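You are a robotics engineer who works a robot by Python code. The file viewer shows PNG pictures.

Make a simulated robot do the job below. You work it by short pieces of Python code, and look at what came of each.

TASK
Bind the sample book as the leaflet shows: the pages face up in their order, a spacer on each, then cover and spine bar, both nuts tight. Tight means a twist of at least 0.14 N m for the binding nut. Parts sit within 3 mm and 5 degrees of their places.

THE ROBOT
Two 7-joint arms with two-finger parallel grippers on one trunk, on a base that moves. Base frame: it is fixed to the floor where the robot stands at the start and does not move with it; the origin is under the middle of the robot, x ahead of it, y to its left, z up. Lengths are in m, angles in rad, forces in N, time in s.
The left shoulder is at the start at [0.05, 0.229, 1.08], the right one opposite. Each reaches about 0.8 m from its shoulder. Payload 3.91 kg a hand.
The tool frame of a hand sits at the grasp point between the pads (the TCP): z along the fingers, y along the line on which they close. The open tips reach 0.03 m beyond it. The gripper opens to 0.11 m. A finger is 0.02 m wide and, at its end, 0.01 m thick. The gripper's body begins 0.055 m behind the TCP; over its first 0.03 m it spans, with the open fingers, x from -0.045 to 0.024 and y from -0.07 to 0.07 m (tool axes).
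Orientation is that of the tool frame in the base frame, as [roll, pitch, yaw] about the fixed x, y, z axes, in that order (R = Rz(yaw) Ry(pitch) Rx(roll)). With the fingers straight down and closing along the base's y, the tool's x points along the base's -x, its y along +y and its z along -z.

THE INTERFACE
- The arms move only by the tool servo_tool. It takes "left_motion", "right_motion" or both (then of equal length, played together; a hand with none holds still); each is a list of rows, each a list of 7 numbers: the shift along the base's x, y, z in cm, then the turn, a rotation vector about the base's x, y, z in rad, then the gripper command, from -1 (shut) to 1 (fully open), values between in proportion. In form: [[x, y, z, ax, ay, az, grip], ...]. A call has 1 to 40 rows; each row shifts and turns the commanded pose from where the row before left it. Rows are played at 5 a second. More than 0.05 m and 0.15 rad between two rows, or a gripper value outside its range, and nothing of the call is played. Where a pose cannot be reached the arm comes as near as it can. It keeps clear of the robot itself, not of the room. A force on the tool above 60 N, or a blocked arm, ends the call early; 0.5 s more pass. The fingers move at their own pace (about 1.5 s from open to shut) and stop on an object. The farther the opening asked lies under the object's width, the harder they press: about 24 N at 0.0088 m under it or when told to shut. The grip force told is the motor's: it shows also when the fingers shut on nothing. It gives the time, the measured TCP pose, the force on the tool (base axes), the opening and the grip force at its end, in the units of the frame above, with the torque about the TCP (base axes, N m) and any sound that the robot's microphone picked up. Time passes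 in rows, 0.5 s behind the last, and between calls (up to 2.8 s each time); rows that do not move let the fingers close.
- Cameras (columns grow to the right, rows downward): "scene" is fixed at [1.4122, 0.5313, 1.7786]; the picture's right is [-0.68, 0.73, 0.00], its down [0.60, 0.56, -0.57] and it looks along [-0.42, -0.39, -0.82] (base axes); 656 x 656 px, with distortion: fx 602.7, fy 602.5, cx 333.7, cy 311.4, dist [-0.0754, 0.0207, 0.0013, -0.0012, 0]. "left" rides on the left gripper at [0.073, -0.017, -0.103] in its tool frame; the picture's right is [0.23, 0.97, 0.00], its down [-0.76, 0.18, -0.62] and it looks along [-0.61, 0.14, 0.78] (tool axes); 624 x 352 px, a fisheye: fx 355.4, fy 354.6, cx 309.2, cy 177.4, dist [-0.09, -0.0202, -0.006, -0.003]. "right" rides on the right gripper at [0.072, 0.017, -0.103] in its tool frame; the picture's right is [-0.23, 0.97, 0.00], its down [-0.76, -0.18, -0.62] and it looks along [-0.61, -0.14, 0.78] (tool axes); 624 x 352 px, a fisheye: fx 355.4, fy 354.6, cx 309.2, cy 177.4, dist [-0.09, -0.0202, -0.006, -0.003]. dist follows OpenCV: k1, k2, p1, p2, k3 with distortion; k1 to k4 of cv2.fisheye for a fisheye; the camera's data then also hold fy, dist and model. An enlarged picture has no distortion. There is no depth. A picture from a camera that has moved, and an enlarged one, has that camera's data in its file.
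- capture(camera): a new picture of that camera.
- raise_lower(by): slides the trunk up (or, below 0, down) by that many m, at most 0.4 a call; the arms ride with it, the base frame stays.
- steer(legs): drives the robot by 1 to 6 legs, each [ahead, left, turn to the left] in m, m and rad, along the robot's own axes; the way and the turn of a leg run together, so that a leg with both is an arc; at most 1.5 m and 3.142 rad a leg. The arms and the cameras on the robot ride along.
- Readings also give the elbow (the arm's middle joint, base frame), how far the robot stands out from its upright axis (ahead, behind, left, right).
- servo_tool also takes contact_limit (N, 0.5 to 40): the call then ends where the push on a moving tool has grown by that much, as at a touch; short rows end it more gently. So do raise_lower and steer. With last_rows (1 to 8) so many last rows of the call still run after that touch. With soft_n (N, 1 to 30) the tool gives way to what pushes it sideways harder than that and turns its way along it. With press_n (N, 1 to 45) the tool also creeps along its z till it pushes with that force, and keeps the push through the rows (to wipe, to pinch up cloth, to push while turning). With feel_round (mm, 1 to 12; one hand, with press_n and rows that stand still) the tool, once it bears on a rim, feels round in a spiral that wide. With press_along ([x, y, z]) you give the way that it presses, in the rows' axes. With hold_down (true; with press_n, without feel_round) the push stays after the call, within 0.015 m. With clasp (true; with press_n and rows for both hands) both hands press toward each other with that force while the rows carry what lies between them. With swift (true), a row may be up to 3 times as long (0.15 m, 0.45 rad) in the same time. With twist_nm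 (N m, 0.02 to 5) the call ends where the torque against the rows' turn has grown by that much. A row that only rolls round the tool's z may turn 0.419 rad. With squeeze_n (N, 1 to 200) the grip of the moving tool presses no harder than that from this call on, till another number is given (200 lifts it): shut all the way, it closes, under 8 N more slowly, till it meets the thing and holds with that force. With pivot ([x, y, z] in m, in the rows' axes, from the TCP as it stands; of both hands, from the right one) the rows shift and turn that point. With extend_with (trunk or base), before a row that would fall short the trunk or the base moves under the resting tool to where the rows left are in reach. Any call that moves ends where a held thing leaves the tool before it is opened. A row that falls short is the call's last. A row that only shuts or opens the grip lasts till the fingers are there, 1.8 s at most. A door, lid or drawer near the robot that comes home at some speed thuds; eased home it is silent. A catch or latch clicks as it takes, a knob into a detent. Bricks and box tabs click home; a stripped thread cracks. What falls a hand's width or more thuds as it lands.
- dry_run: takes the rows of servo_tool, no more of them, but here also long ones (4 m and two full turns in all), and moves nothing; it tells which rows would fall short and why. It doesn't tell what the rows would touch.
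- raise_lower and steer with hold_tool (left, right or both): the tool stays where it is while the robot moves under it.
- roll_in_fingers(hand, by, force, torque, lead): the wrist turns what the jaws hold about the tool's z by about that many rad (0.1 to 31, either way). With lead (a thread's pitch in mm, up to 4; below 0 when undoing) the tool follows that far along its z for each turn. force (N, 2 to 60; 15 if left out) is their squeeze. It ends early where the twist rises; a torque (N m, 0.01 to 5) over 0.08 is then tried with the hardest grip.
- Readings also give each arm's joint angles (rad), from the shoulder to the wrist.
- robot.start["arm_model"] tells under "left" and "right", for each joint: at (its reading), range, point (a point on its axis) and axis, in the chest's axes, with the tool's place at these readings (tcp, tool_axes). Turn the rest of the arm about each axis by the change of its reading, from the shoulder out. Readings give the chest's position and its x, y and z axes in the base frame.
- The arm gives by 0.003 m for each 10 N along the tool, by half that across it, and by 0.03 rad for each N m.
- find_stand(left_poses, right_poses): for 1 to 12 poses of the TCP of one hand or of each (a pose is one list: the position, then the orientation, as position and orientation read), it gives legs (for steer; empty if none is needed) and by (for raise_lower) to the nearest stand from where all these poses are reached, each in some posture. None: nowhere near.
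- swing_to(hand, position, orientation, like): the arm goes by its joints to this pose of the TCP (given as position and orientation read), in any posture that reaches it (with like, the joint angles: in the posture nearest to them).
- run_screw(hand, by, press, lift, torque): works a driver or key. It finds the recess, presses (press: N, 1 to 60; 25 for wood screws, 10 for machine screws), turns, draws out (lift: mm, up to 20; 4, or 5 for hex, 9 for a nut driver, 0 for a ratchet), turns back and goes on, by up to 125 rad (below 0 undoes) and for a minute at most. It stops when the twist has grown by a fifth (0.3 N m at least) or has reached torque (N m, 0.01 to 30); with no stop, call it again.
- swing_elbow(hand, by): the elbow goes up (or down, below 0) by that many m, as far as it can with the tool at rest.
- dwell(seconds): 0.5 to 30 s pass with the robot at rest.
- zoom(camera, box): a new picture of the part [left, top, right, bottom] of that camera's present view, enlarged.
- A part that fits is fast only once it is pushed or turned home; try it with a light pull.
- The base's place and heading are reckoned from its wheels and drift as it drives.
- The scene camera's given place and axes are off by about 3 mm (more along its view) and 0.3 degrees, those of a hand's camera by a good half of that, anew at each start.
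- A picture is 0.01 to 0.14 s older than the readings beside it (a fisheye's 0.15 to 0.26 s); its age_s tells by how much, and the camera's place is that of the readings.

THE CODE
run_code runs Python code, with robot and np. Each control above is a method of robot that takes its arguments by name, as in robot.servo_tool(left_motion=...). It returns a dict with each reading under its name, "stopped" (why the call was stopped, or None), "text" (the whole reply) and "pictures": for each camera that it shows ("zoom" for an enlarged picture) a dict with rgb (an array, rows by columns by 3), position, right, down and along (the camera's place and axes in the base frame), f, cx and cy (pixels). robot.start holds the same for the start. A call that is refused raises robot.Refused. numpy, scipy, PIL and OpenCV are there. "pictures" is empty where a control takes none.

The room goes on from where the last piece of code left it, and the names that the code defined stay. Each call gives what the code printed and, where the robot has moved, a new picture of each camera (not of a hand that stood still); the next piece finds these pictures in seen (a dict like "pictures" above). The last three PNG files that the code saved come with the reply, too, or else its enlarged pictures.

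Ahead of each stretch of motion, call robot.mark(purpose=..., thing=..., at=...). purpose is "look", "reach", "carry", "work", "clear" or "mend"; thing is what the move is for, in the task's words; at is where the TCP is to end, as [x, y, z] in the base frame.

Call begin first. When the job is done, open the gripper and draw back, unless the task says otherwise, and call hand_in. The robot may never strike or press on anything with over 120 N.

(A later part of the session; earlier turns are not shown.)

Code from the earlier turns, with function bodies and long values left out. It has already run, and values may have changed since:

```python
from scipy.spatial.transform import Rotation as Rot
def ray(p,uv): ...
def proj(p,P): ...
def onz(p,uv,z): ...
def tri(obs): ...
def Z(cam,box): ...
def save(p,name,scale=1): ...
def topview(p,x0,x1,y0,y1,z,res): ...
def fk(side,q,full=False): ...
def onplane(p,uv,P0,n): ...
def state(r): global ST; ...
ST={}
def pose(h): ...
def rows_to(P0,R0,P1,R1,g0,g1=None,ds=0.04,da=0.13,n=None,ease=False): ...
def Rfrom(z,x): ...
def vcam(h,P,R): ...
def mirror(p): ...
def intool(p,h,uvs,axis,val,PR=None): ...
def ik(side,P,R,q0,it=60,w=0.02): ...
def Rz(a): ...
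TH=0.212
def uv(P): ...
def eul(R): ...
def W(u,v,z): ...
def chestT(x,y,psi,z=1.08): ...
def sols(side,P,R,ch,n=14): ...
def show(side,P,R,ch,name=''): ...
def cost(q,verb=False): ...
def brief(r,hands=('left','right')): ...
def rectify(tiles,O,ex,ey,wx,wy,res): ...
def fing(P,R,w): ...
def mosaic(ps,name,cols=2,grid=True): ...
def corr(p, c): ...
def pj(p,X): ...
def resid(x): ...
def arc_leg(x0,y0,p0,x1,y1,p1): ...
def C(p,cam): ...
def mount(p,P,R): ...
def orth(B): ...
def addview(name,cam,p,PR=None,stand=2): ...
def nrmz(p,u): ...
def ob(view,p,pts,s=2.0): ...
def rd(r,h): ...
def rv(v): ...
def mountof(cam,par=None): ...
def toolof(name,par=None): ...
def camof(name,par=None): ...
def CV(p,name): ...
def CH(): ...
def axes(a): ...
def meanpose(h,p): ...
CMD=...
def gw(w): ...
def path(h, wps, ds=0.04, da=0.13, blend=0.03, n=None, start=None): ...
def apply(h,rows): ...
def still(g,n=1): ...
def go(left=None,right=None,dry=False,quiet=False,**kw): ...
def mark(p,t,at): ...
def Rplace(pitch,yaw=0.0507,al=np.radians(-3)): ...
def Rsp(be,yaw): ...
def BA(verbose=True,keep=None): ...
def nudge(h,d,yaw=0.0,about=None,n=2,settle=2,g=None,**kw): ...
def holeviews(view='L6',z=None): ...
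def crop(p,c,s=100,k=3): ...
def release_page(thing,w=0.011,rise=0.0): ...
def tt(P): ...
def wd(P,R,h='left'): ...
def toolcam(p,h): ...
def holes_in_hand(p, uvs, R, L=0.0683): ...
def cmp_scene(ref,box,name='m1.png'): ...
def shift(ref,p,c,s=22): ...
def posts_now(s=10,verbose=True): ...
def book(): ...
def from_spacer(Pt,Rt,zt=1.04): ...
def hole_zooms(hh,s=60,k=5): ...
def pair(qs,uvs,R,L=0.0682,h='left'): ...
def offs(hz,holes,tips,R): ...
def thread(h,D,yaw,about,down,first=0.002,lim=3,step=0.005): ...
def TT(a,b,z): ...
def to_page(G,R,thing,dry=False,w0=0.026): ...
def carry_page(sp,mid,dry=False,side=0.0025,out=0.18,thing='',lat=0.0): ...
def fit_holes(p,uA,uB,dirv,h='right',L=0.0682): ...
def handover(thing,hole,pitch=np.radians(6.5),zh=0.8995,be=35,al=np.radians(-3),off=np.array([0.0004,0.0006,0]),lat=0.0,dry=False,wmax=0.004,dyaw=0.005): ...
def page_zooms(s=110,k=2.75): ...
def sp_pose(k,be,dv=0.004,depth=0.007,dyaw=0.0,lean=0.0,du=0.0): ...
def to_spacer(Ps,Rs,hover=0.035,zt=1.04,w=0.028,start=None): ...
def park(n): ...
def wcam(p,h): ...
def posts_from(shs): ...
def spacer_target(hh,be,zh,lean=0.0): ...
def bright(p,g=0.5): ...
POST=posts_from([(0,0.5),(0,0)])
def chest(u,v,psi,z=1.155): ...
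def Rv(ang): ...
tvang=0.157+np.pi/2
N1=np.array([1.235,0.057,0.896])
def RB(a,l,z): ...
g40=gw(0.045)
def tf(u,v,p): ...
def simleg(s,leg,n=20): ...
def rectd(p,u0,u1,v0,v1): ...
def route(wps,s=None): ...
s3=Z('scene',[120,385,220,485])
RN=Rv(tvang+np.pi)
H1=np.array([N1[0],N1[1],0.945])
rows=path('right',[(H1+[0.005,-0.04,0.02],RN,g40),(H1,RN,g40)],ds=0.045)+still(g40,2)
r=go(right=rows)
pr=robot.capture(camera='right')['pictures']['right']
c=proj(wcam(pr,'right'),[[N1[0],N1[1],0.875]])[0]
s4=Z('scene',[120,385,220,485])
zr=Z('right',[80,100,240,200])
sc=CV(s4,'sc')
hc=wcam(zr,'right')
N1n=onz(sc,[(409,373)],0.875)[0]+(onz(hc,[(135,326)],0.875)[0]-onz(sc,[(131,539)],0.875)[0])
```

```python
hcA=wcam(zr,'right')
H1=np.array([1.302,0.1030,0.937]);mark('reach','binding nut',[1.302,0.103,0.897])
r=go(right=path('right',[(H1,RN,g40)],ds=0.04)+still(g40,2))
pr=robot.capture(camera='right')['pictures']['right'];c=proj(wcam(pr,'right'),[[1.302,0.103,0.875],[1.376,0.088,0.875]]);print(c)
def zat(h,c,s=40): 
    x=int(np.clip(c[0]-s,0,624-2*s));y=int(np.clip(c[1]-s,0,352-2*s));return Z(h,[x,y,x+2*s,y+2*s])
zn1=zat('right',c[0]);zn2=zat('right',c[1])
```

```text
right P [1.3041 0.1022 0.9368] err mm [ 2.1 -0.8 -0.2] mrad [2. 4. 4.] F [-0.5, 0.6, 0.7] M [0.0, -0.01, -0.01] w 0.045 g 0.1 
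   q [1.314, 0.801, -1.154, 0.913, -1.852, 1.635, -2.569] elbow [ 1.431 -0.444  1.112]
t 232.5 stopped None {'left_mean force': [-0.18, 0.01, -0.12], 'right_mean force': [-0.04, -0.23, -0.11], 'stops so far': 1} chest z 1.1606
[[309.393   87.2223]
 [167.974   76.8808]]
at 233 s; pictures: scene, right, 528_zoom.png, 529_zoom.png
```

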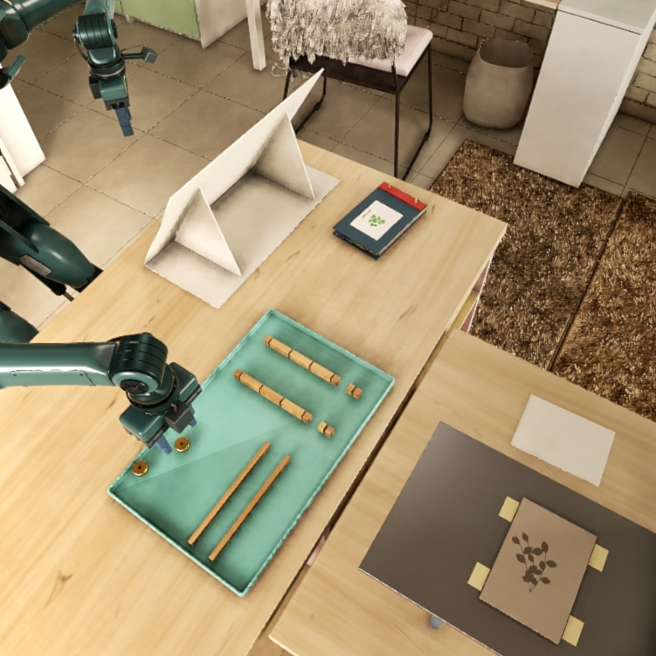

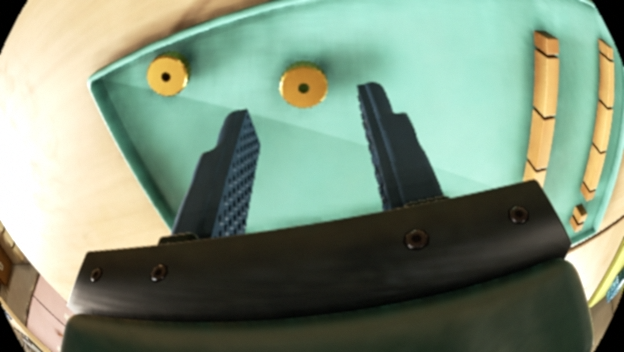

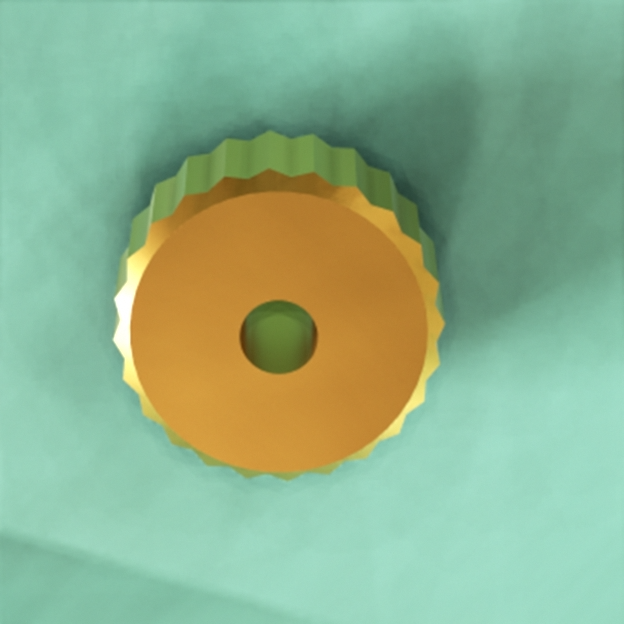

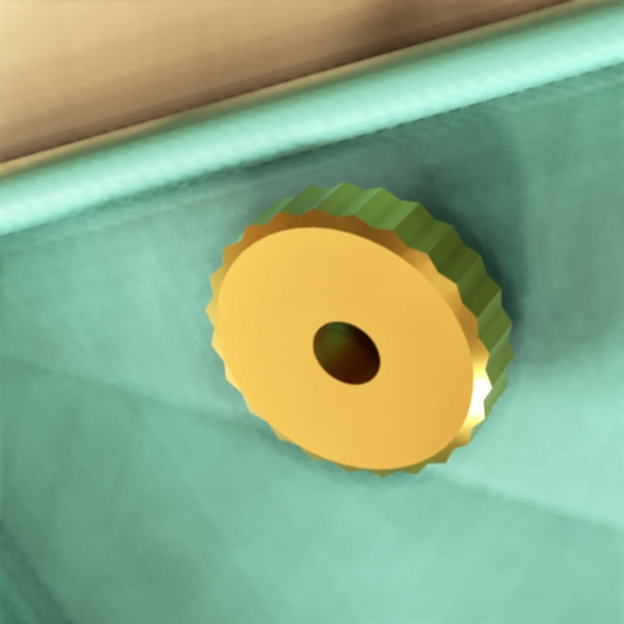

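```python
h1=wcam(zn1,'right');h2=wcam(zn2,'right')
X,e=tri([(hcA,[(135,326)]),(h2,[(346.5,353)])]);print('far nut',X,e)
for z in (X[2],0.872,0.877):
    a=onz(h1,[(279,337),(131,333),(428,333),(114,320),(445,322),(240,337),(318,337)],z);b=onz(h2,[(346.5,353)],z)[0]
    print(round(z,4),a[0],'top d',np.linalg.norm(a[1]-a[2]),'outer',np.linalg.norm(a[3]-a[4]),'hole',np.linalg.norm(a[5]-a[6]),'dist',np.linalg.norm(a[0]-b))
# thickness from the knurl edge
A=onz(h1,[(271,169)],X[2]-0.0012)[0]
for dz in (0.004,0.006,0.008,0.010): print(dz,proj(h1,[A-[0,0,dz]]))
print(meanpose('right',zn1),CMD['right'])
# tray rim corner in both views
s5=Z('scene',[120,385,220,485]);print(onz(CV(s5,'sc'),[(409,373),(131,539)],0.877))
```

```text
far nut [1.3772 0.0885 0.8745] [0.0005107610201792348, 0.0005107610201792168]
0.8745 [1.3047 0.1038 0.8745] top d 0.02235952948073103 outer 0.024833254217255053 hole 0.005878917099755035 dist 0.07444535636907236
0.872 [1.3049 0.1049 0.872 ] top d 0.022704166799298653 outer 0.025216020149432517 hole 0.005969531449537671 dist 0.07559281557750283
0.877 [1.3046 0.1027 0.877 ] top d 0.022026678584368627 outer 0.024463578686608204 hole 0.005791401714962123 dist 0.07333713968594299
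0.004 [[271.5986 148.9307]]
0.006 [[271.8898 139.1667]]
0.008 [[272.1758 129.5767]]
0.01 [[272.4567 120.1561]]
(array([1.3034, 0.1025, 0.9368]), array([[ 0.1613, -0.9869, -0.0045],
       [-0.9869, -0.1613,  0.0022],
       [-0.0029,  0.004 , -1.    ]])) [array([1.302, 0.103, 0.937]), array([[ 0.1564, -0.9877,  0.    ],
       [-0.9877, -0.1564, -0.    ],
       [-0.    ,  0.    , -1.    ]]), -0.18181818181818188]
[[1.2973 0.0911 0.877 ]
 [1.3702 0.075  0.877 ]]
at 233 s; pictures: 531_zoom.png
```

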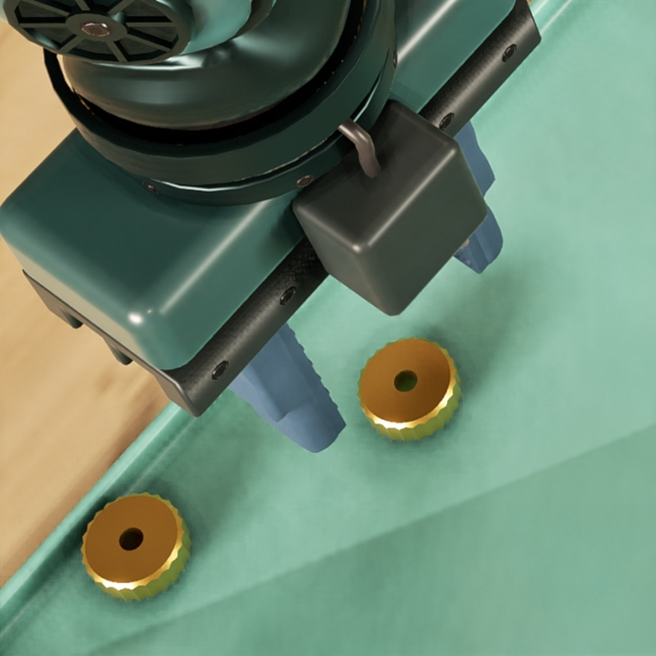

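```python
P,R,g=CMD['right'];g36=gw(0.036)
T1=P+[0.0008,0.0013,0];T1[2]=0.8947
rows=path('right',[(T1+[0,0,0.012],RN,g36)],ds=0.02,n=2)+rows_to(T1+[0,0,0.012],RN,T1,RN,g36,n=2)+still(g36,2)
r=go(right=rows,contact_limit=4)
pr=robot.capture(camera='right')['pictures']['right'];c=proj(toolcam(pr,'right'),[[0,0,0.021]]);print(c)
zg=zat('right',c[0],55);print(proj(toolcam(zg,'right'),[[0,0,0.019],[0,0,0.021],[0,0,0.023]]))
```

```text
right P [1.3036 0.1043 0.8938] err mm [ 0.8  0.  -0.9] mrad [ 1. -0. -3.] F [-0.5, -0.7, 0.3] M [-0.02, -0.01, 0.0] w 0.0362 g 0.0 
   q [1.253, 0.77, -1.168, 0.853, -1.857, 1.553, -2.588] elbow [ 1.422 -0.446  1.092]
t 234.7 stopped None {'left_mean force': [-0.26, -0.55, 0.32], 'right_mean force': [-0.42, 0.03, -0.18], 'stops so far': 1} chest z 1.1606
[[306.4406 127.2148]]
[[315.4911 339.4886]
 [315.6963 325.5139]
 [315.8971 311.8418]]
at 235 s; pictures: scene, right, 534_zoom.png
```

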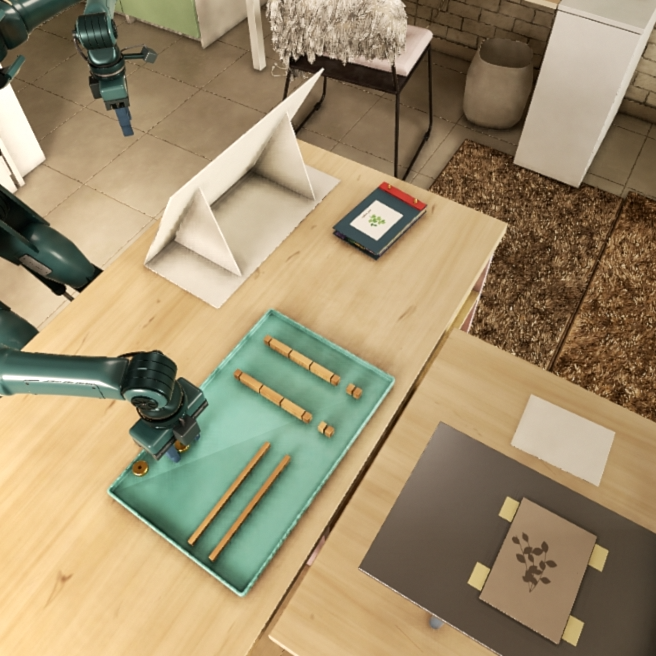

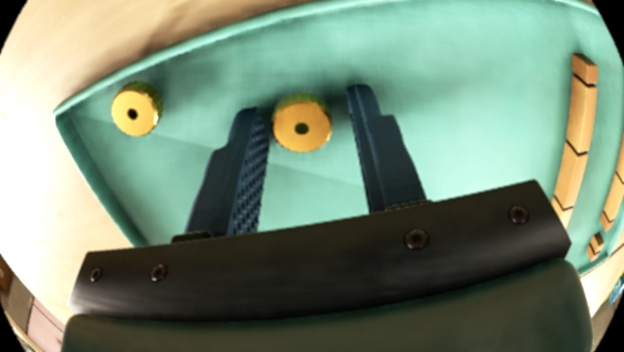

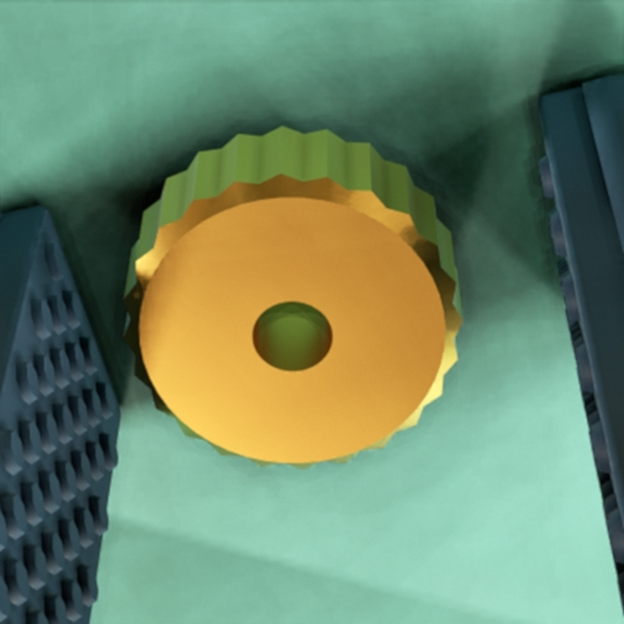

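```python
tc=toolcam(zg,'right');h3=wcam(zg,'right')
X,e=tri([(h1,[(279,337)]),(h3,[(292.5,336)])]);print('tri',X,e)
for zt in (0.016,0.018,0.020,0.022):
    a=onplane(tc,[(292.5,336),(140,330),(445,330)],np.array([0,0,zt]),np.array([0,0,1.]));print(zt,a[0],np.linalg.norm(a[1]-a[2]))
print(meanpose('right',zg)[0])
b=Z('scene',[155,425,205,475])
```

```text
tri [1.3048 0.1036 0.8748] [8.971966119495802e-05, 8.971966119528094e-05]
0.016 [ 0.0024 -0.0011  0.016 ] 0.02181110237081356
0.018 [ 0.0012 -0.0014  0.018 ] 0.022177905933037794
0.02 [ 0.0001 -0.0017  0.02  ] 0.02254470949526202
0.022 [-0.0011 -0.0021  0.022 ] 0.022911513057486243
[1.3032 0.1041 0.8938]
at 235 s; pictures: 536_zoom.png
```

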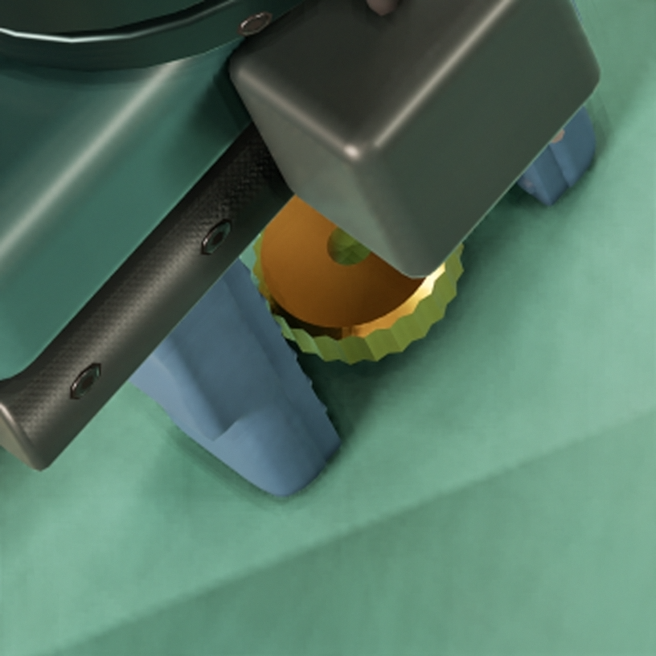

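```python
r=go(right=[[0,0,0,0,0,0,-1]],squeeze_n=200)
w=ST['right_gripper_width']
if 0.02<w<0.027:
    ps=ST['robot x, y, heading'][2];P,R,g=CMD['right']
    PR=RB(0.35,-0.22,0.99);RR=Rv(ps+np.radians(165));mark('carry','binding nut',PR)
    rows=rows_to(P,R,P+[0,0,0.015],R,-1,n=1)+path('right',[(P+[0,0,0.07],None,None),(PR,RR,-1)],start=(P+[0,0,0.015],R,-1),ds=0.042,blend=0.04)+still(-1,1)
    r=go(right=rows)
    zg2=zat('right',c[0],55)
```

```text
right P [1.3035 0.1043 0.8939] err mm [ 0.7  0.  -0.8] mrad [ 1.  2. -3.] F [0.0, -0.1, 0.8] M [0.01, 0.06, -0.02] w 0.0224 g 24.5 
   q [1.253, 0.77, -1.168, 0.853, -1.857, 1.553, -2.588] elbow [ 1.422 -0.446  1.092]
t 235.5 stopped None {'left_mean force': [0.1, 0.12, 0.19], 'right_mean force': [-0.09, -0.05, 0.59], 'stops so far': 1} chest z 1.1606
right P [ 1.2683 -0.2094  0.9895] err mm [ 0.7  0.5 -0.5] mrad [-0.  3.  1.] F [-0.6, 0.4, -0.2] M [-0.01, 0.01, -0.03] w 0.0224 g 23.8 
   q [1.215, 0.997, -1.096, 2.241, -1.618, 1.819, -1.689] elbow [ 1.485 -0.47   1.108]
t 238.2 stopped None {'stops so far': 1} chest z 1.1606
at 238 s; pictures: scene, right, 539_zoom.png
```

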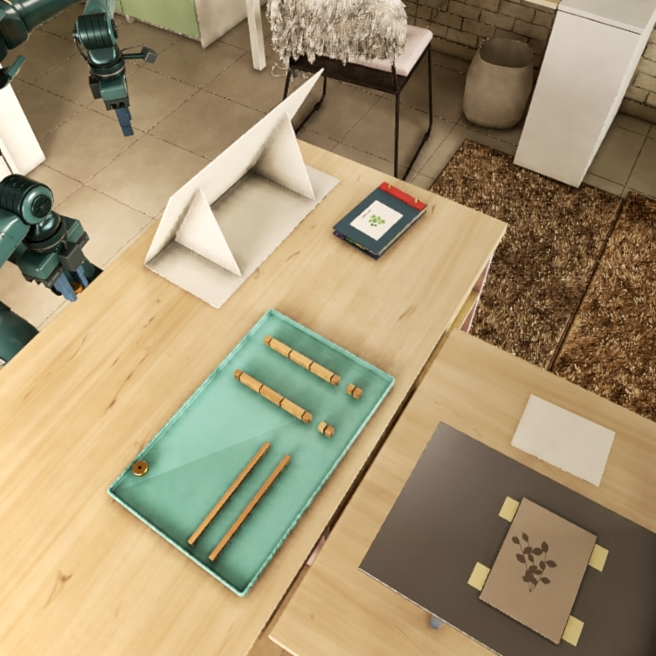

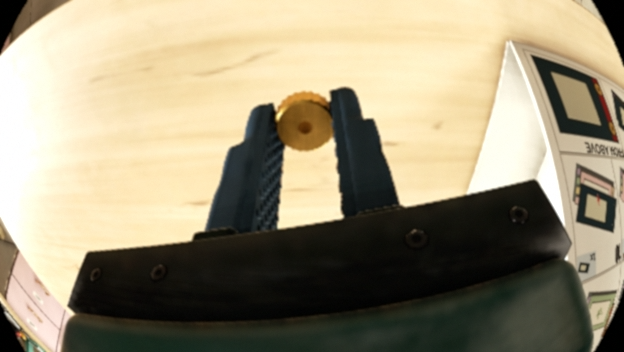

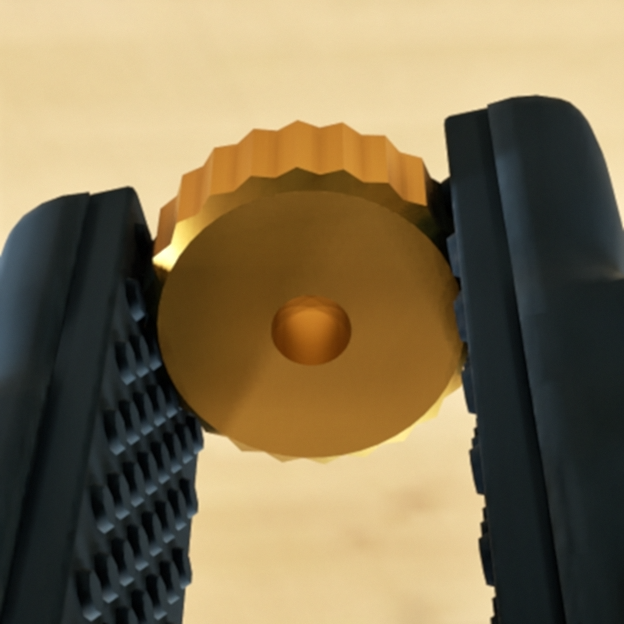

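```python
za=Z('right',[0,150,150,352]);zb=Z('left',[474,150,624,352])
N2=np.array([1.3772,0.0885,0.8747])
legs4=route([(1.42,-0.905,62)])
```

```text
[-0.018 -0.279 -0.945] table 0.296 chair 1.435 {'leftcam': np.float64(0.06), 'lefttcp': np.float64(0.13), 'leftelb': np.float64(0.08), 'rightcam': np.float64(0.23), 'righttcp': np.float64(0.19), 'rightelb': np.float64(0.48)}
at 238 s; pictures: 541_zoom.png, 542_zoom.png
```

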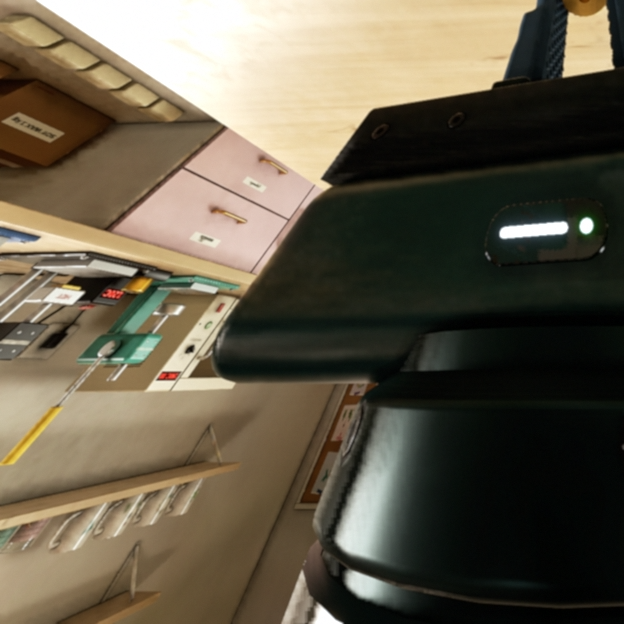

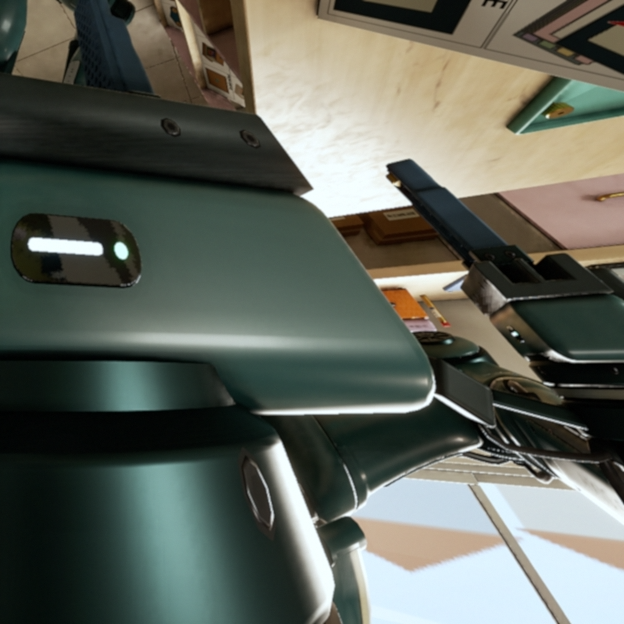

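```python
def resync():
    for h in('left','right'):
        CMD[h][0],CMD[h][1]=meanpose(h,robot.capture(camera=h)['pictures'][h])
mark('reach','binding nut',N2+[0,0,0.02])
legs4=route([(1.42,-0.91,62)])
r=state(robot.steer(legs=legs4));x,y,p=ST['robot x, y, heading'];print(r['stopped'],r['time'],uv([x,y,0]),np.degrees(p-TH))
resync()
RN2=Rv(tvang);H2=np.array([N2[0],N2[1],0.937]);print(wd(N2+[0,0,0.02],RN2,'left'))
rows=path('left',[(H2+[0.003,-0.045,0.02],RN2,g40),(H2,RN2,g40)],ds=0.045)+still(g40,2)
go(left=rows,dry=True)
def simrows(h,rows,every=2):
    c,Rc=CH();P,R,g=CMD[h];q=np.array(ST[h+'_joint angles'])
    for i,w in enumerate(rows):
        P=P+np.array(w[:3])/100;R=Rot.from_rotvec(w[3:6]).as_matrix()@R
        q,e=ik(h,Rc.T@(P-c),Rc.T@R,q,it=20,w=0.003)
        if i%every==0 or i==len(rows)-1: print(h,i,uv(P).round(3),'tip z %.3f'%(P+0.03*R[:,2])[2],q.round(2),round(e,4),uv(c+Rc@fk(h,q,True)[2][3]).round(2))
simrows('left',rows)
```

```text
[-0.024 -0.279 -0.945] table 0.298 chair 1.435 {'leftcam': np.float64(0.06), 'lefttcp': np.float64(0.13), 'leftelb': np.float64(0.08), 'rightcam': np.float64(0.23), 'righttcp': np.float64(0.19), 'rightelb': np.float64(0.48)}
None 241.3 [ 1.4279 -0.9118  0.    ] 61.02000518143267
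0.570276721711381
11 every row is in reach
left 0 [ 1.385 -0.512  0.997] tip z 0.967 [ 1.57  1.13 -1.47  2.32 -1.5   1.64  1.58] 0.0 [ 1.09 -0.49  1.16]
left 2 [ 1.377 -0.429  0.984] tip z 0.954 [ 1.56  1.14 -1.51  2.05 -1.55  1.61  1.31] 0.0 [ 1.08 -0.5   1.16]
left 4 [ 1.368 -0.345  0.972] tip z 0.942 [ 1.55  1.08 -1.55  1.72 -1.58  1.58  1.08] 0.0 [ 1.1  -0.48  1.16]
left 6 [ 1.36  -0.262  0.959] tip z 0.929 [ 1.54  0.94 -1.57  1.32 -1.58  1.55  0.83] 0.0 [ 1.14 -0.47  1.16]
left 8 [ 1.365 -0.203  0.937] tip z 0.907 [ 1.51  0.75 -1.58  0.91 -1.57  1.5   0.61] 0.0 [ 1.2  -0.45  1.15]
left 10 [ 1.365 -0.203  0.937] tip z 0.907 [ 1.52  0.75 -1.59  0.91 -1.57  1.5   0.61] 0.0 [ 1.2  -0.45  1.15]
at 241 s; pictures: scene, right, left
```

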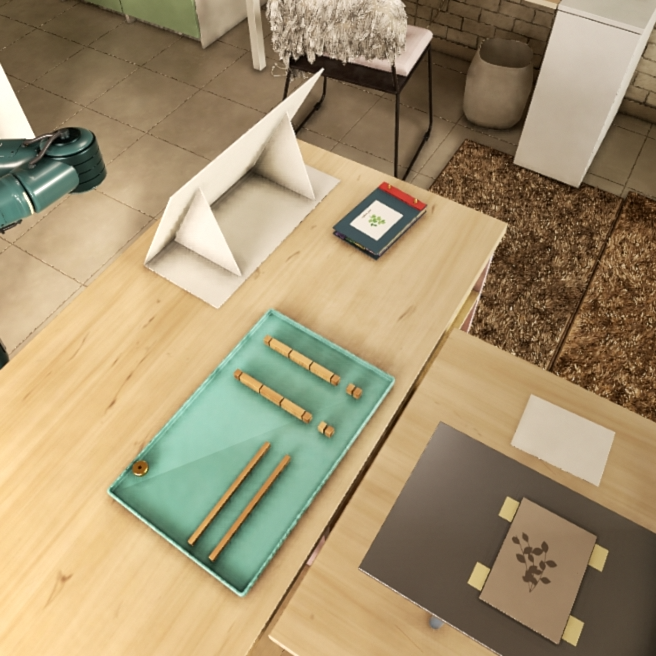

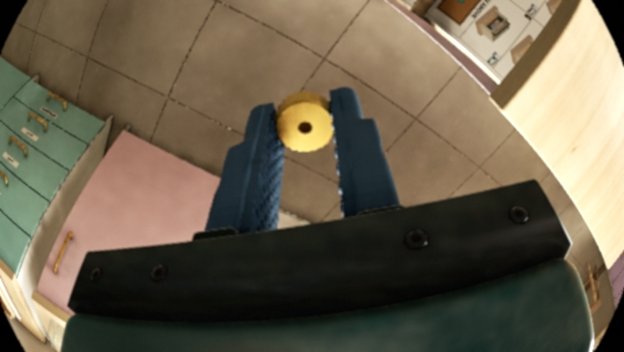

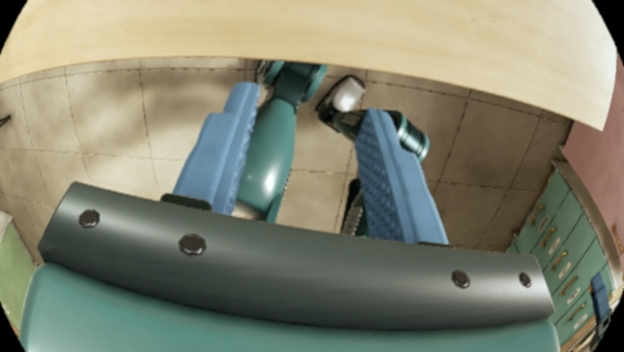

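```python
r=go(left=rows)
pl=robot.capture(camera='left')['pictures']['left'];c=proj(wcam(pl,'left'),[N2])[0];print(c)
zn3=zat('left',c,50)
```

```text
left P [1.3764 0.0878 0.9383] err mm [-0.8 -0.7  1.3] mrad [-5.  2.  4.] F [-0.9, 0.3, 0.1] M [0.02, -0.03, 0.03] w 0.0437 g 0.0 
   q [1.501, 0.752, -1.527, 0.904, -1.607, 1.541, 0.606] elbow [ 1.198 -0.45   1.138]
t 243.6 stopped None {'left_mean force': [0.11, 0.13, -0.13], 'right_mean force': [-0.13, -0.45, -0.69], 'stops so far': 1} chest z 1.1568
[313.331   82.8471]
at 244 s; pictures: scene, left, 550_zoom.png
```

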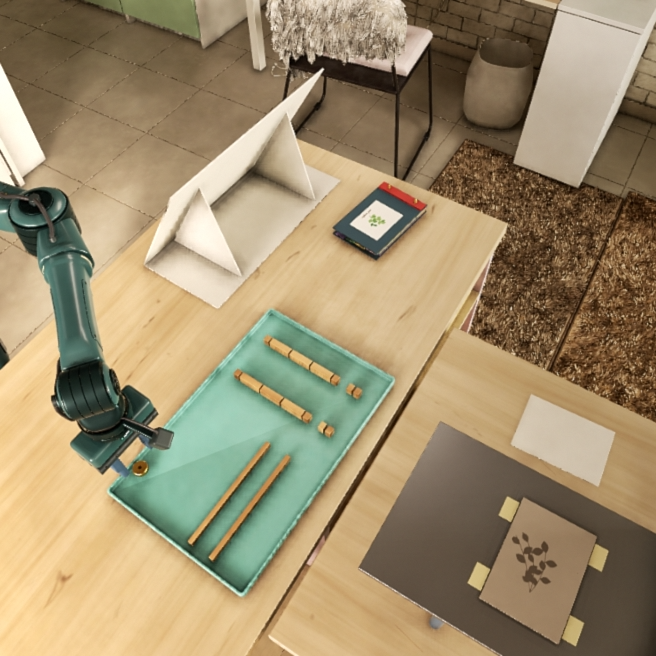

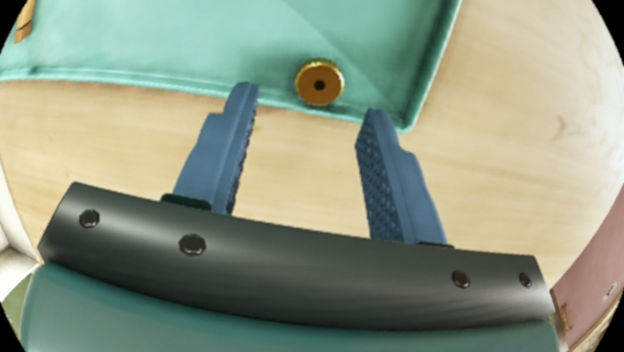

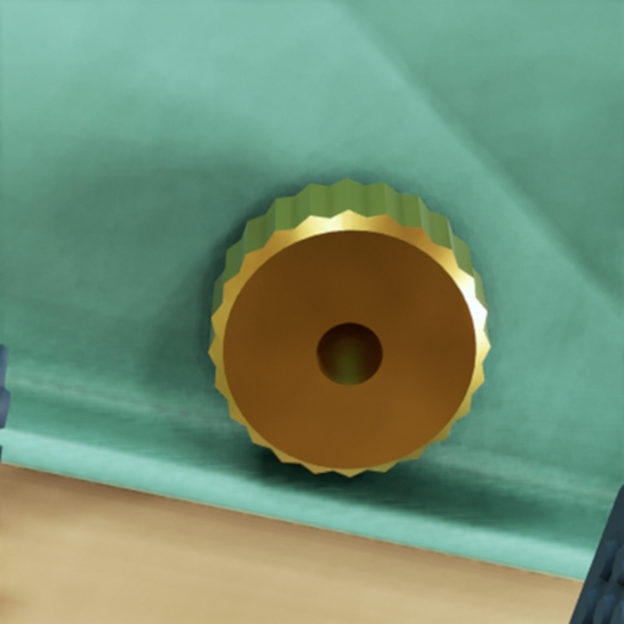

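```python
h4=wcam(zn3,'left');a=onz(h4,[(349.5,353.5),(224,348),(476,348)],0.8747);print(a[0],'top d',np.linalg.norm(a[1]-a[2]));Nn=a[0]
rim=onz(h4,[(5,462),(300,525),(580,579)],0.875);print('rim outer rel',(tt(rim)-tt(Nn)).round(4))
rim=onz(h4,[(5,430),(300,494),(590,550)],0.875);print('rim inner rel',(tt(rim)-tt(Nn)).round(4))
hl=wcam(pl,'left');print('end rim',(tt(onz(hl,[(404,122),(413,129),(445,10),(461,10)],0.875))-tt(Nn)).round(4))
Pm,Rm=meanpose('left',zn3);print(Pm,Nn-Pm,Rm[:,2])
```

```text
[1.3808 0.0884 0.8747] top d 0.022260593931806513
rim outer rel [[-0.0282 -0.0175  0.0003]
 [-0.0003 -0.0174  0.0003]
 [ 0.0271 -0.0168  0.0003]]
rim inner rel [[-0.0286 -0.0143  0.0003]
 [-0.0011 -0.0143  0.0003]
 [ 0.027  -0.0136  0.0003]]
end rim [[ 0.0497 -0.0089  0.0003]
 [ 0.0564 -0.0117  0.0003]
 [ 0.0485  0.0591  0.0003]
 [ 0.0569  0.0629  0.0003]]
[1.3761 0.0876 0.9385] [ 0.0048  0.0009 -0.0638] [-0.0014 -0.0048 -1.    ]
at 244 s; pictures: none, as the robot has not moved
```

```python
P,R,g=CMD['left'];d=Nn-Pm
T2=P+[d[0],d[1]+0.0004,0];T2[2]=P[2]+(0.8950-Pm[2])
rows=path('left',[(T2+[0,0,0.02],RN2,g36)],ds=0.02,n=2)+rows_to(T2+[0,0,0.02],RN2,T2,RN2,g36,n=4)+still(g36,2)
r=go(left=rows,contact_limit=4)
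pl=robot.capture(camera='left')['pictures']['left'];cL=proj(toolcam(pl,'left'),[[0,0,0.021]])[0]
zg3=zat('left',cL,55);print(proj(toolcam(zg3,'left'),[[0,0,0.019],[0,0,0.021],[0,0,0.023]]))
```

```text
left P [1.3827 0.09   0.8938] err mm [0.7 0.2 0.3] mrad [-2.  1.  0.] F [0.7, 1.0, 0.8] M [0.07, -0.02, -0.01] w 0.0353 g 0.1 
   q [1.422, 0.716, -1.534, 0.859, -1.616, 1.456, 0.599] elbow [ 1.207 -0.454  1.122]
t 245.9 stopped None {'left_mean force': [0.02, 0.63, 1.47], 'right_mean force': [-0.13, -0.12, -0.87], 'stops so far': 1} chest z 1.1568
[[317.2968 342.557 ]
 [317.3447 328.329 ]
 [317.3915 314.4157]]
at 246 s; pictures: scene, left, 554_zoom.png
```

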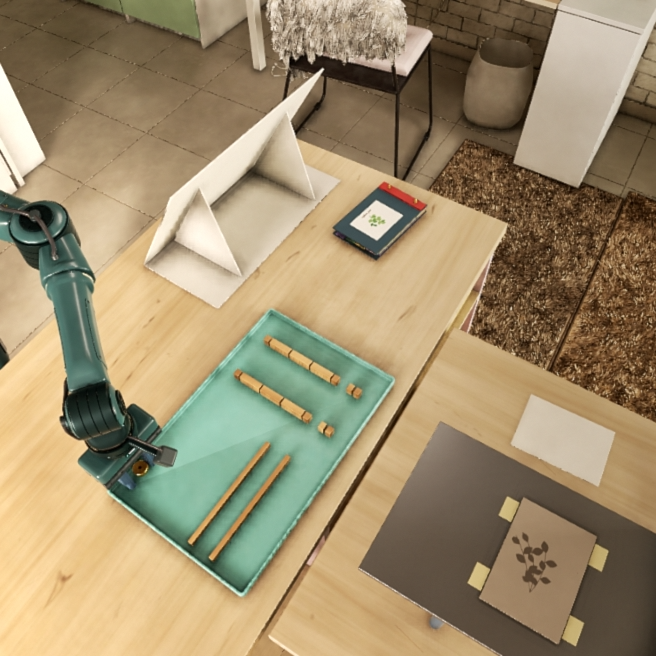

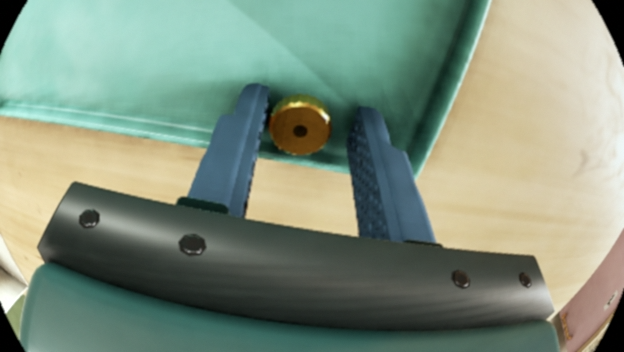

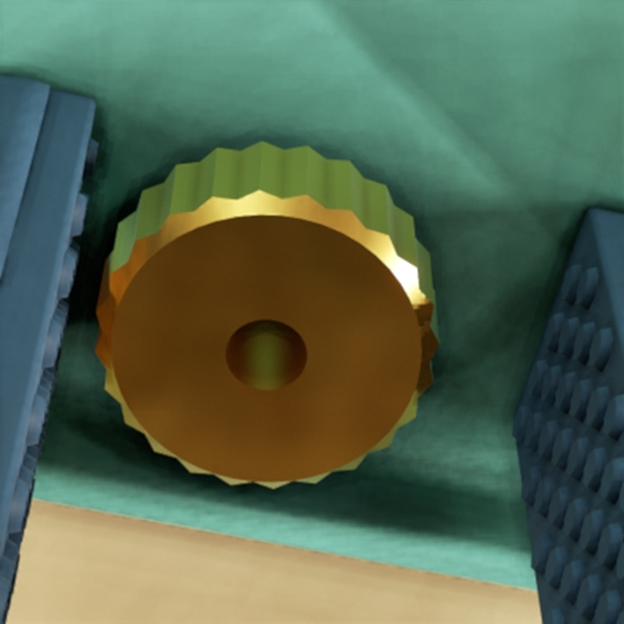

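```python
tc=toolcam(zg3,'left');a=onplane(tc,[(266.5,354.5),(113,350),(421,350)],np.array([0,0,0.019]),np.array([0,0,1.]));print(a[0],np.linalg.norm(a[1]-a[2]))
P,R,g=CMD['left'];d=R@[a[0][0]*0.7,a[0][1]*0.8,0]+[0,0,0.0018]
r=go(left=rows_to(P,R,P+d,R,g,n=1)+still(g,1)+[[0,0,0,0,0,0,-1]])
w=ST['left_gripper_width']
zg4=zat('left',cL,55)
if 0.02<w<0.027:
    ps=ST['robot x, y, heading'][2];P,R,g=CMD['left']
    PL=RB(0.33,0.20,1.0);RL=Rv(ps+np.radians(25));mark('carry','binding nut',PL)
    rows=rows_to(P,R,P+[0,0,0.015],R,-1,n=1)+path('left',[(P+[0,0,0.075],None,None),(PL,RL,-1)],start=(P+[0,0,0.015],R,-1),ds=0.042,blend=0.035)+still(-1,1)
    r=go(left=rows)
    zg5=zat('left',cL,55)
```

```text
[-0.0018 -0.0034  0.019 ] 0.02227538820061834
left P [1.3817 0.0867 0.8954] err mm [ 2.2 -1.4  0.1] mrad [-4.  1.  0.] F [0.9, -0.1, -1.4] M [-0.03, -0.01, -0.03] w 0.0222 g 23.8 
   q [1.424, 0.726, -1.534, 0.876, -1.616, 1.459, 0.604] elbow [ 1.205 -0.45   1.122]
t 247.0 stopped None {'left_mean force': [0.02, 0.05, 0.35], 'right_mean force': [-0.1, 0.03, -0.27], 'stops so far': 1} chest z 1.1568
left P [ 1.4926 -0.2174  1.0019] err mm [-0.4 -0.4  1.9] mrad [5. 1. 1.] F [0.4, -0.4, -0.2] M [0.0, -0.02, -0.01] w 0.0221 g 24.3 
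   q [1.571, 1.014, -1.44, 2.309, -1.485, 1.669, 1.738] elbow [ 1.119 -0.473  1.158]
t 249.8 stopped None {'stops so far': 1} chest z 1.1575
at 250 s; pictures: scene, left, 557_zoom.png, 559_zoom.png
```

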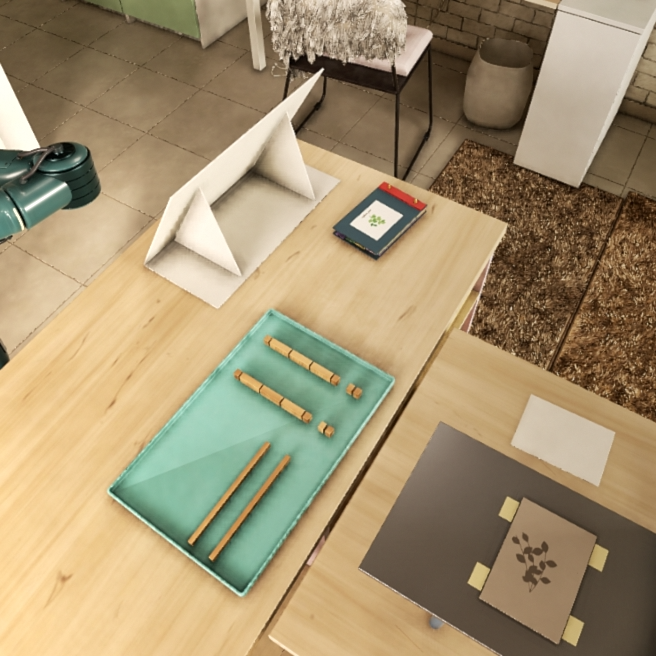

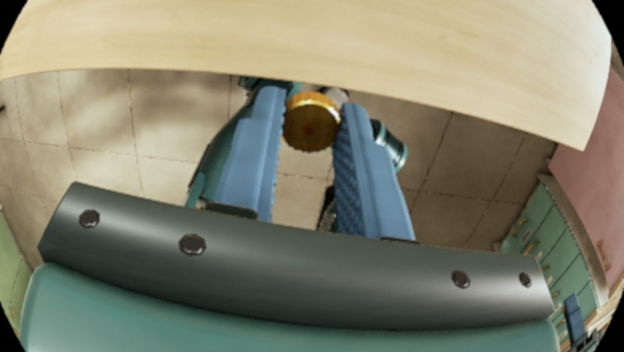

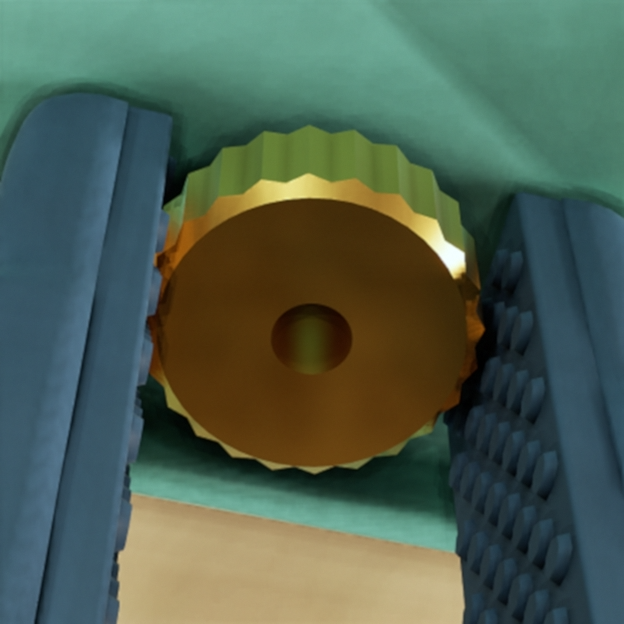

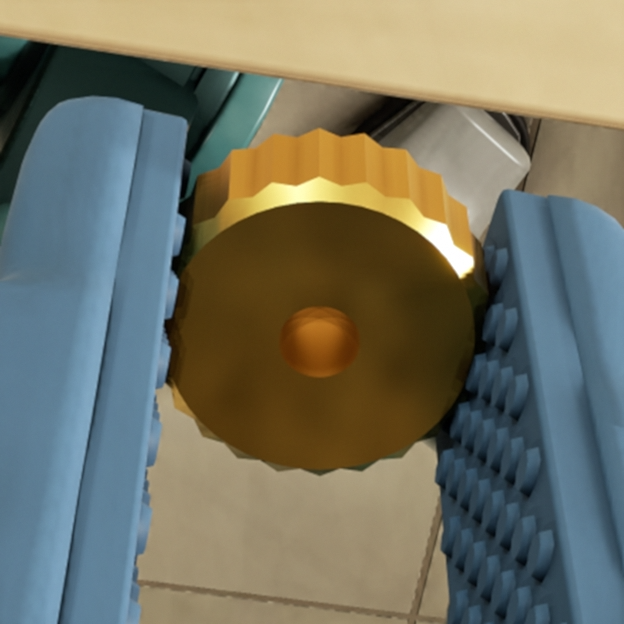

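```python
legs5=route([(0.62,-0.97,74),(0.17,-0.58,16),(0.225,0.06,-22)])
```

```text
[-0.364  0.726  0.229] table 0.344 chair 0.890 {'leftcam': np.float64(0.04), 'lefttcp': np.float64(0.11), 'leftelb': np.float64(0.06), 'rightcam': np.float64(0.32), 'righttcp': np.float64(0.26), 'rightelb': np.float64(0.47)}
[-0.044  0.62  -1.012] table 0.333 chair 0.440 {'leftcam': np.float64(0.14), 'lefttcp': np.float64(0.19), 'leftelb': np.float64(0.43), 'rightcam': np.float64(0.3), 'righttcp': np.float64(0.28), 'rightelb': np.float64(0.49)}
[ 0.022  0.654 -0.663] table 0.320 chair 0.419 {'leftcam': np.float64(0.14), 'lefttcp': np.float64(0.19), 'leftelb': np.float64(0.43), 'rightcam': np.float64(0.21), 'righttcp': np.float64(0.15), 'rightelb': np.float64(0.37)}
at 250 s; pictures: none, as the robot has not moved
```

```python
mark('carry','binding nut',POST[0]+[0,0,0.02])
legs5=route([(0.62,-0.99,74),(0.17,-0.58,16)])
r=state(robot.steer(legs=legs5));x,y,p=ST['robot x, y, heading'];print(r['stopped'],r['time'],uv([x,y,0]),np.degrees(p-TH))
if not r['stopped']:
    legs6=route([(0.222,0.06,-22)])
    r=state(robot.steer(legs=legs6));x,y,p=ST['robot x, y, heading'];print(r['stopped'],r['time'],uv([x,y,0]),np.degrees(p-TH))
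resync();brief(r)
```

```text
[-0.383  0.718  0.229] table 0.346 chair 0.890 {'leftcam': np.float64(0.05), 'lefttcp': np.float64(0.12), 'leftelb': np.float64(0.06), 'rightcam': np.float64(0.34), 'righttcp': np.float64(0.28), 'rightelb': np.float64(0.49)}
[-0.03   0.635 -1.012] table 0.340 chair 0.440 {'leftcam': np.float64(0.14), 'lefttcp': np.float64(0.19), 'leftelb': np.float64(0.43), 'rightcam': np.float64(0.3), 'righttcp': np.float64(0.28), 'rightelb': np.float64(0.51)}
None 262.2 [ 0.1493 -0.5853  0.    ] 15.52715624804531
[ 0.037  0.66  -0.655] table 0.323 chair 0.402 {'leftcam': np.float64(0.15), 'lefttcp': np.float64(0.2), 'leftelb': np.float64(0.44), 'rightcam': np.float64(0.22), 'righttcp': np.float64(0.15), 'rightelb': np.float64(0.37)}
None 268.4 [0.2182 0.0738 0.    ] -21.600508876432034
t 268.4 stopped None
left [0.5593 0.2608 1.0013] [ 3.141 -0.002  0.276] F [0.0, -0.3, -0.1] M [-0.02, 0.01, 0.0] w 0.0221 g 24.2 q [1.571, 1.014, -1.44, 2.307, -1.485, 1.669, 1.735]
right [ 0.5114 -0.1532  0.9915] [-3.139  0.     2.721] F [0.3, -0.8, 0.2] M [0.0, 0.0, 0.01] w 0.0224 g 24.0 q [1.223, 0.99, -1.093, 2.234, -1.607, 1.831, -1.689]
base [0.1978, 0.1181, -0.165] chest [0.1992, 0.1149, 1.1578] out [0.416, 0.295, 0.543, 0.544]
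at 268 s; pictures: scene, right, left
```

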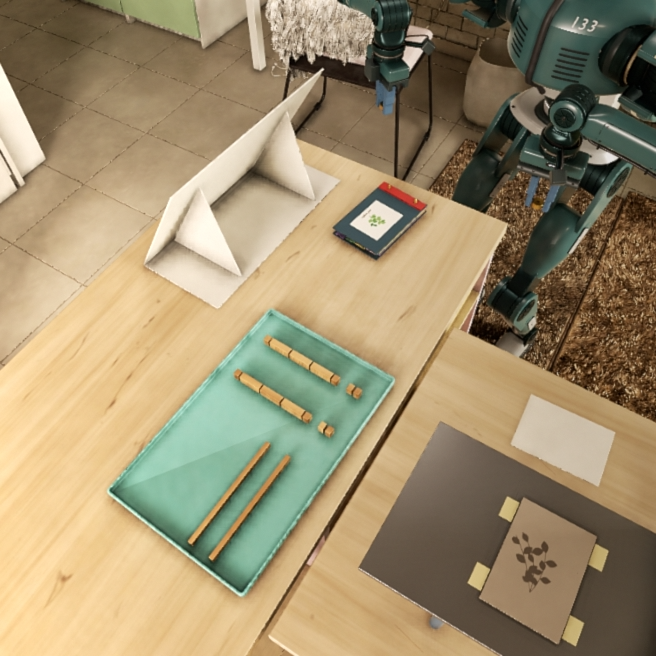

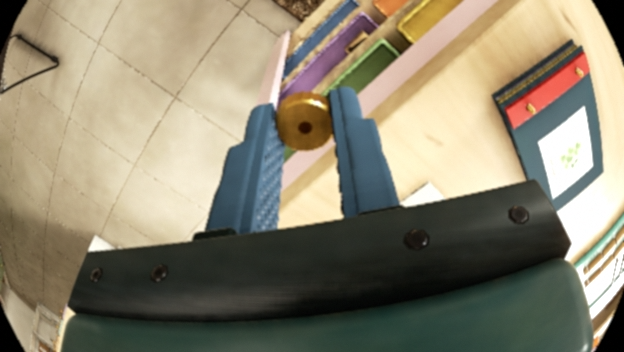

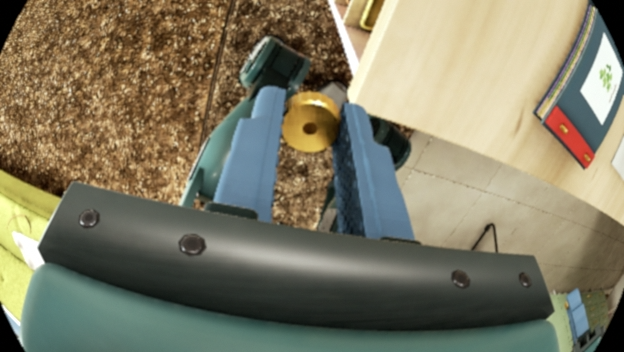

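```python
zR=Z('right',[490,25,610,145]);zL=Z('left',[520,85,620,185])
```

```text
at 268 s; pictures: 566_zoom.png, 567_zoom.png
```

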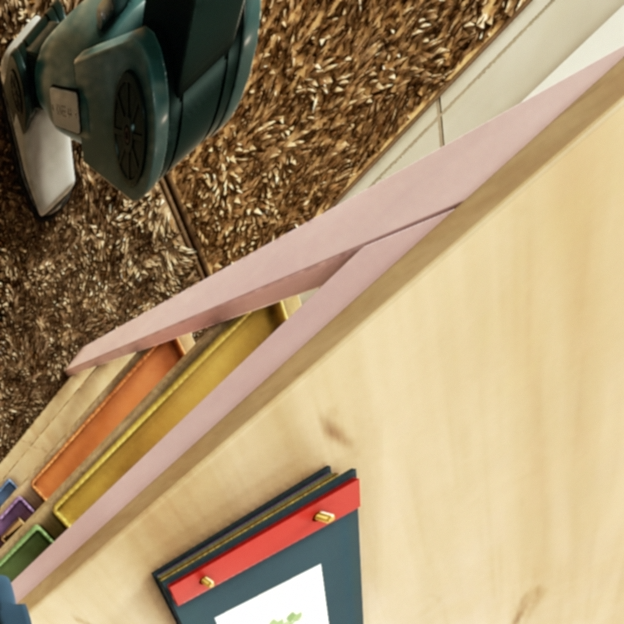

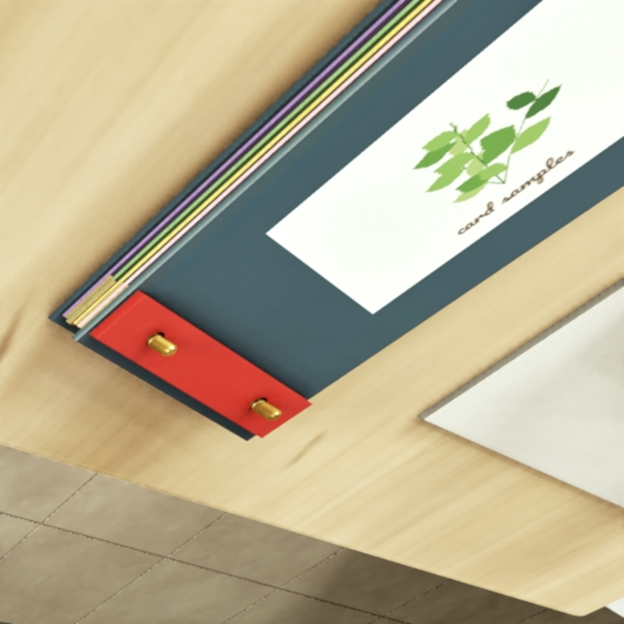

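```python
qs=[zat('right',(532,108),14),zat('right',(581,72),14),zat('left',(587,158),14),zat('left',(565,129),14)]
mosaic(qs[:2],'m1.png');mosaic(qs[2:],'m2.png')
```

```text
at 268 s; pictures: m1.png, m2.png
```

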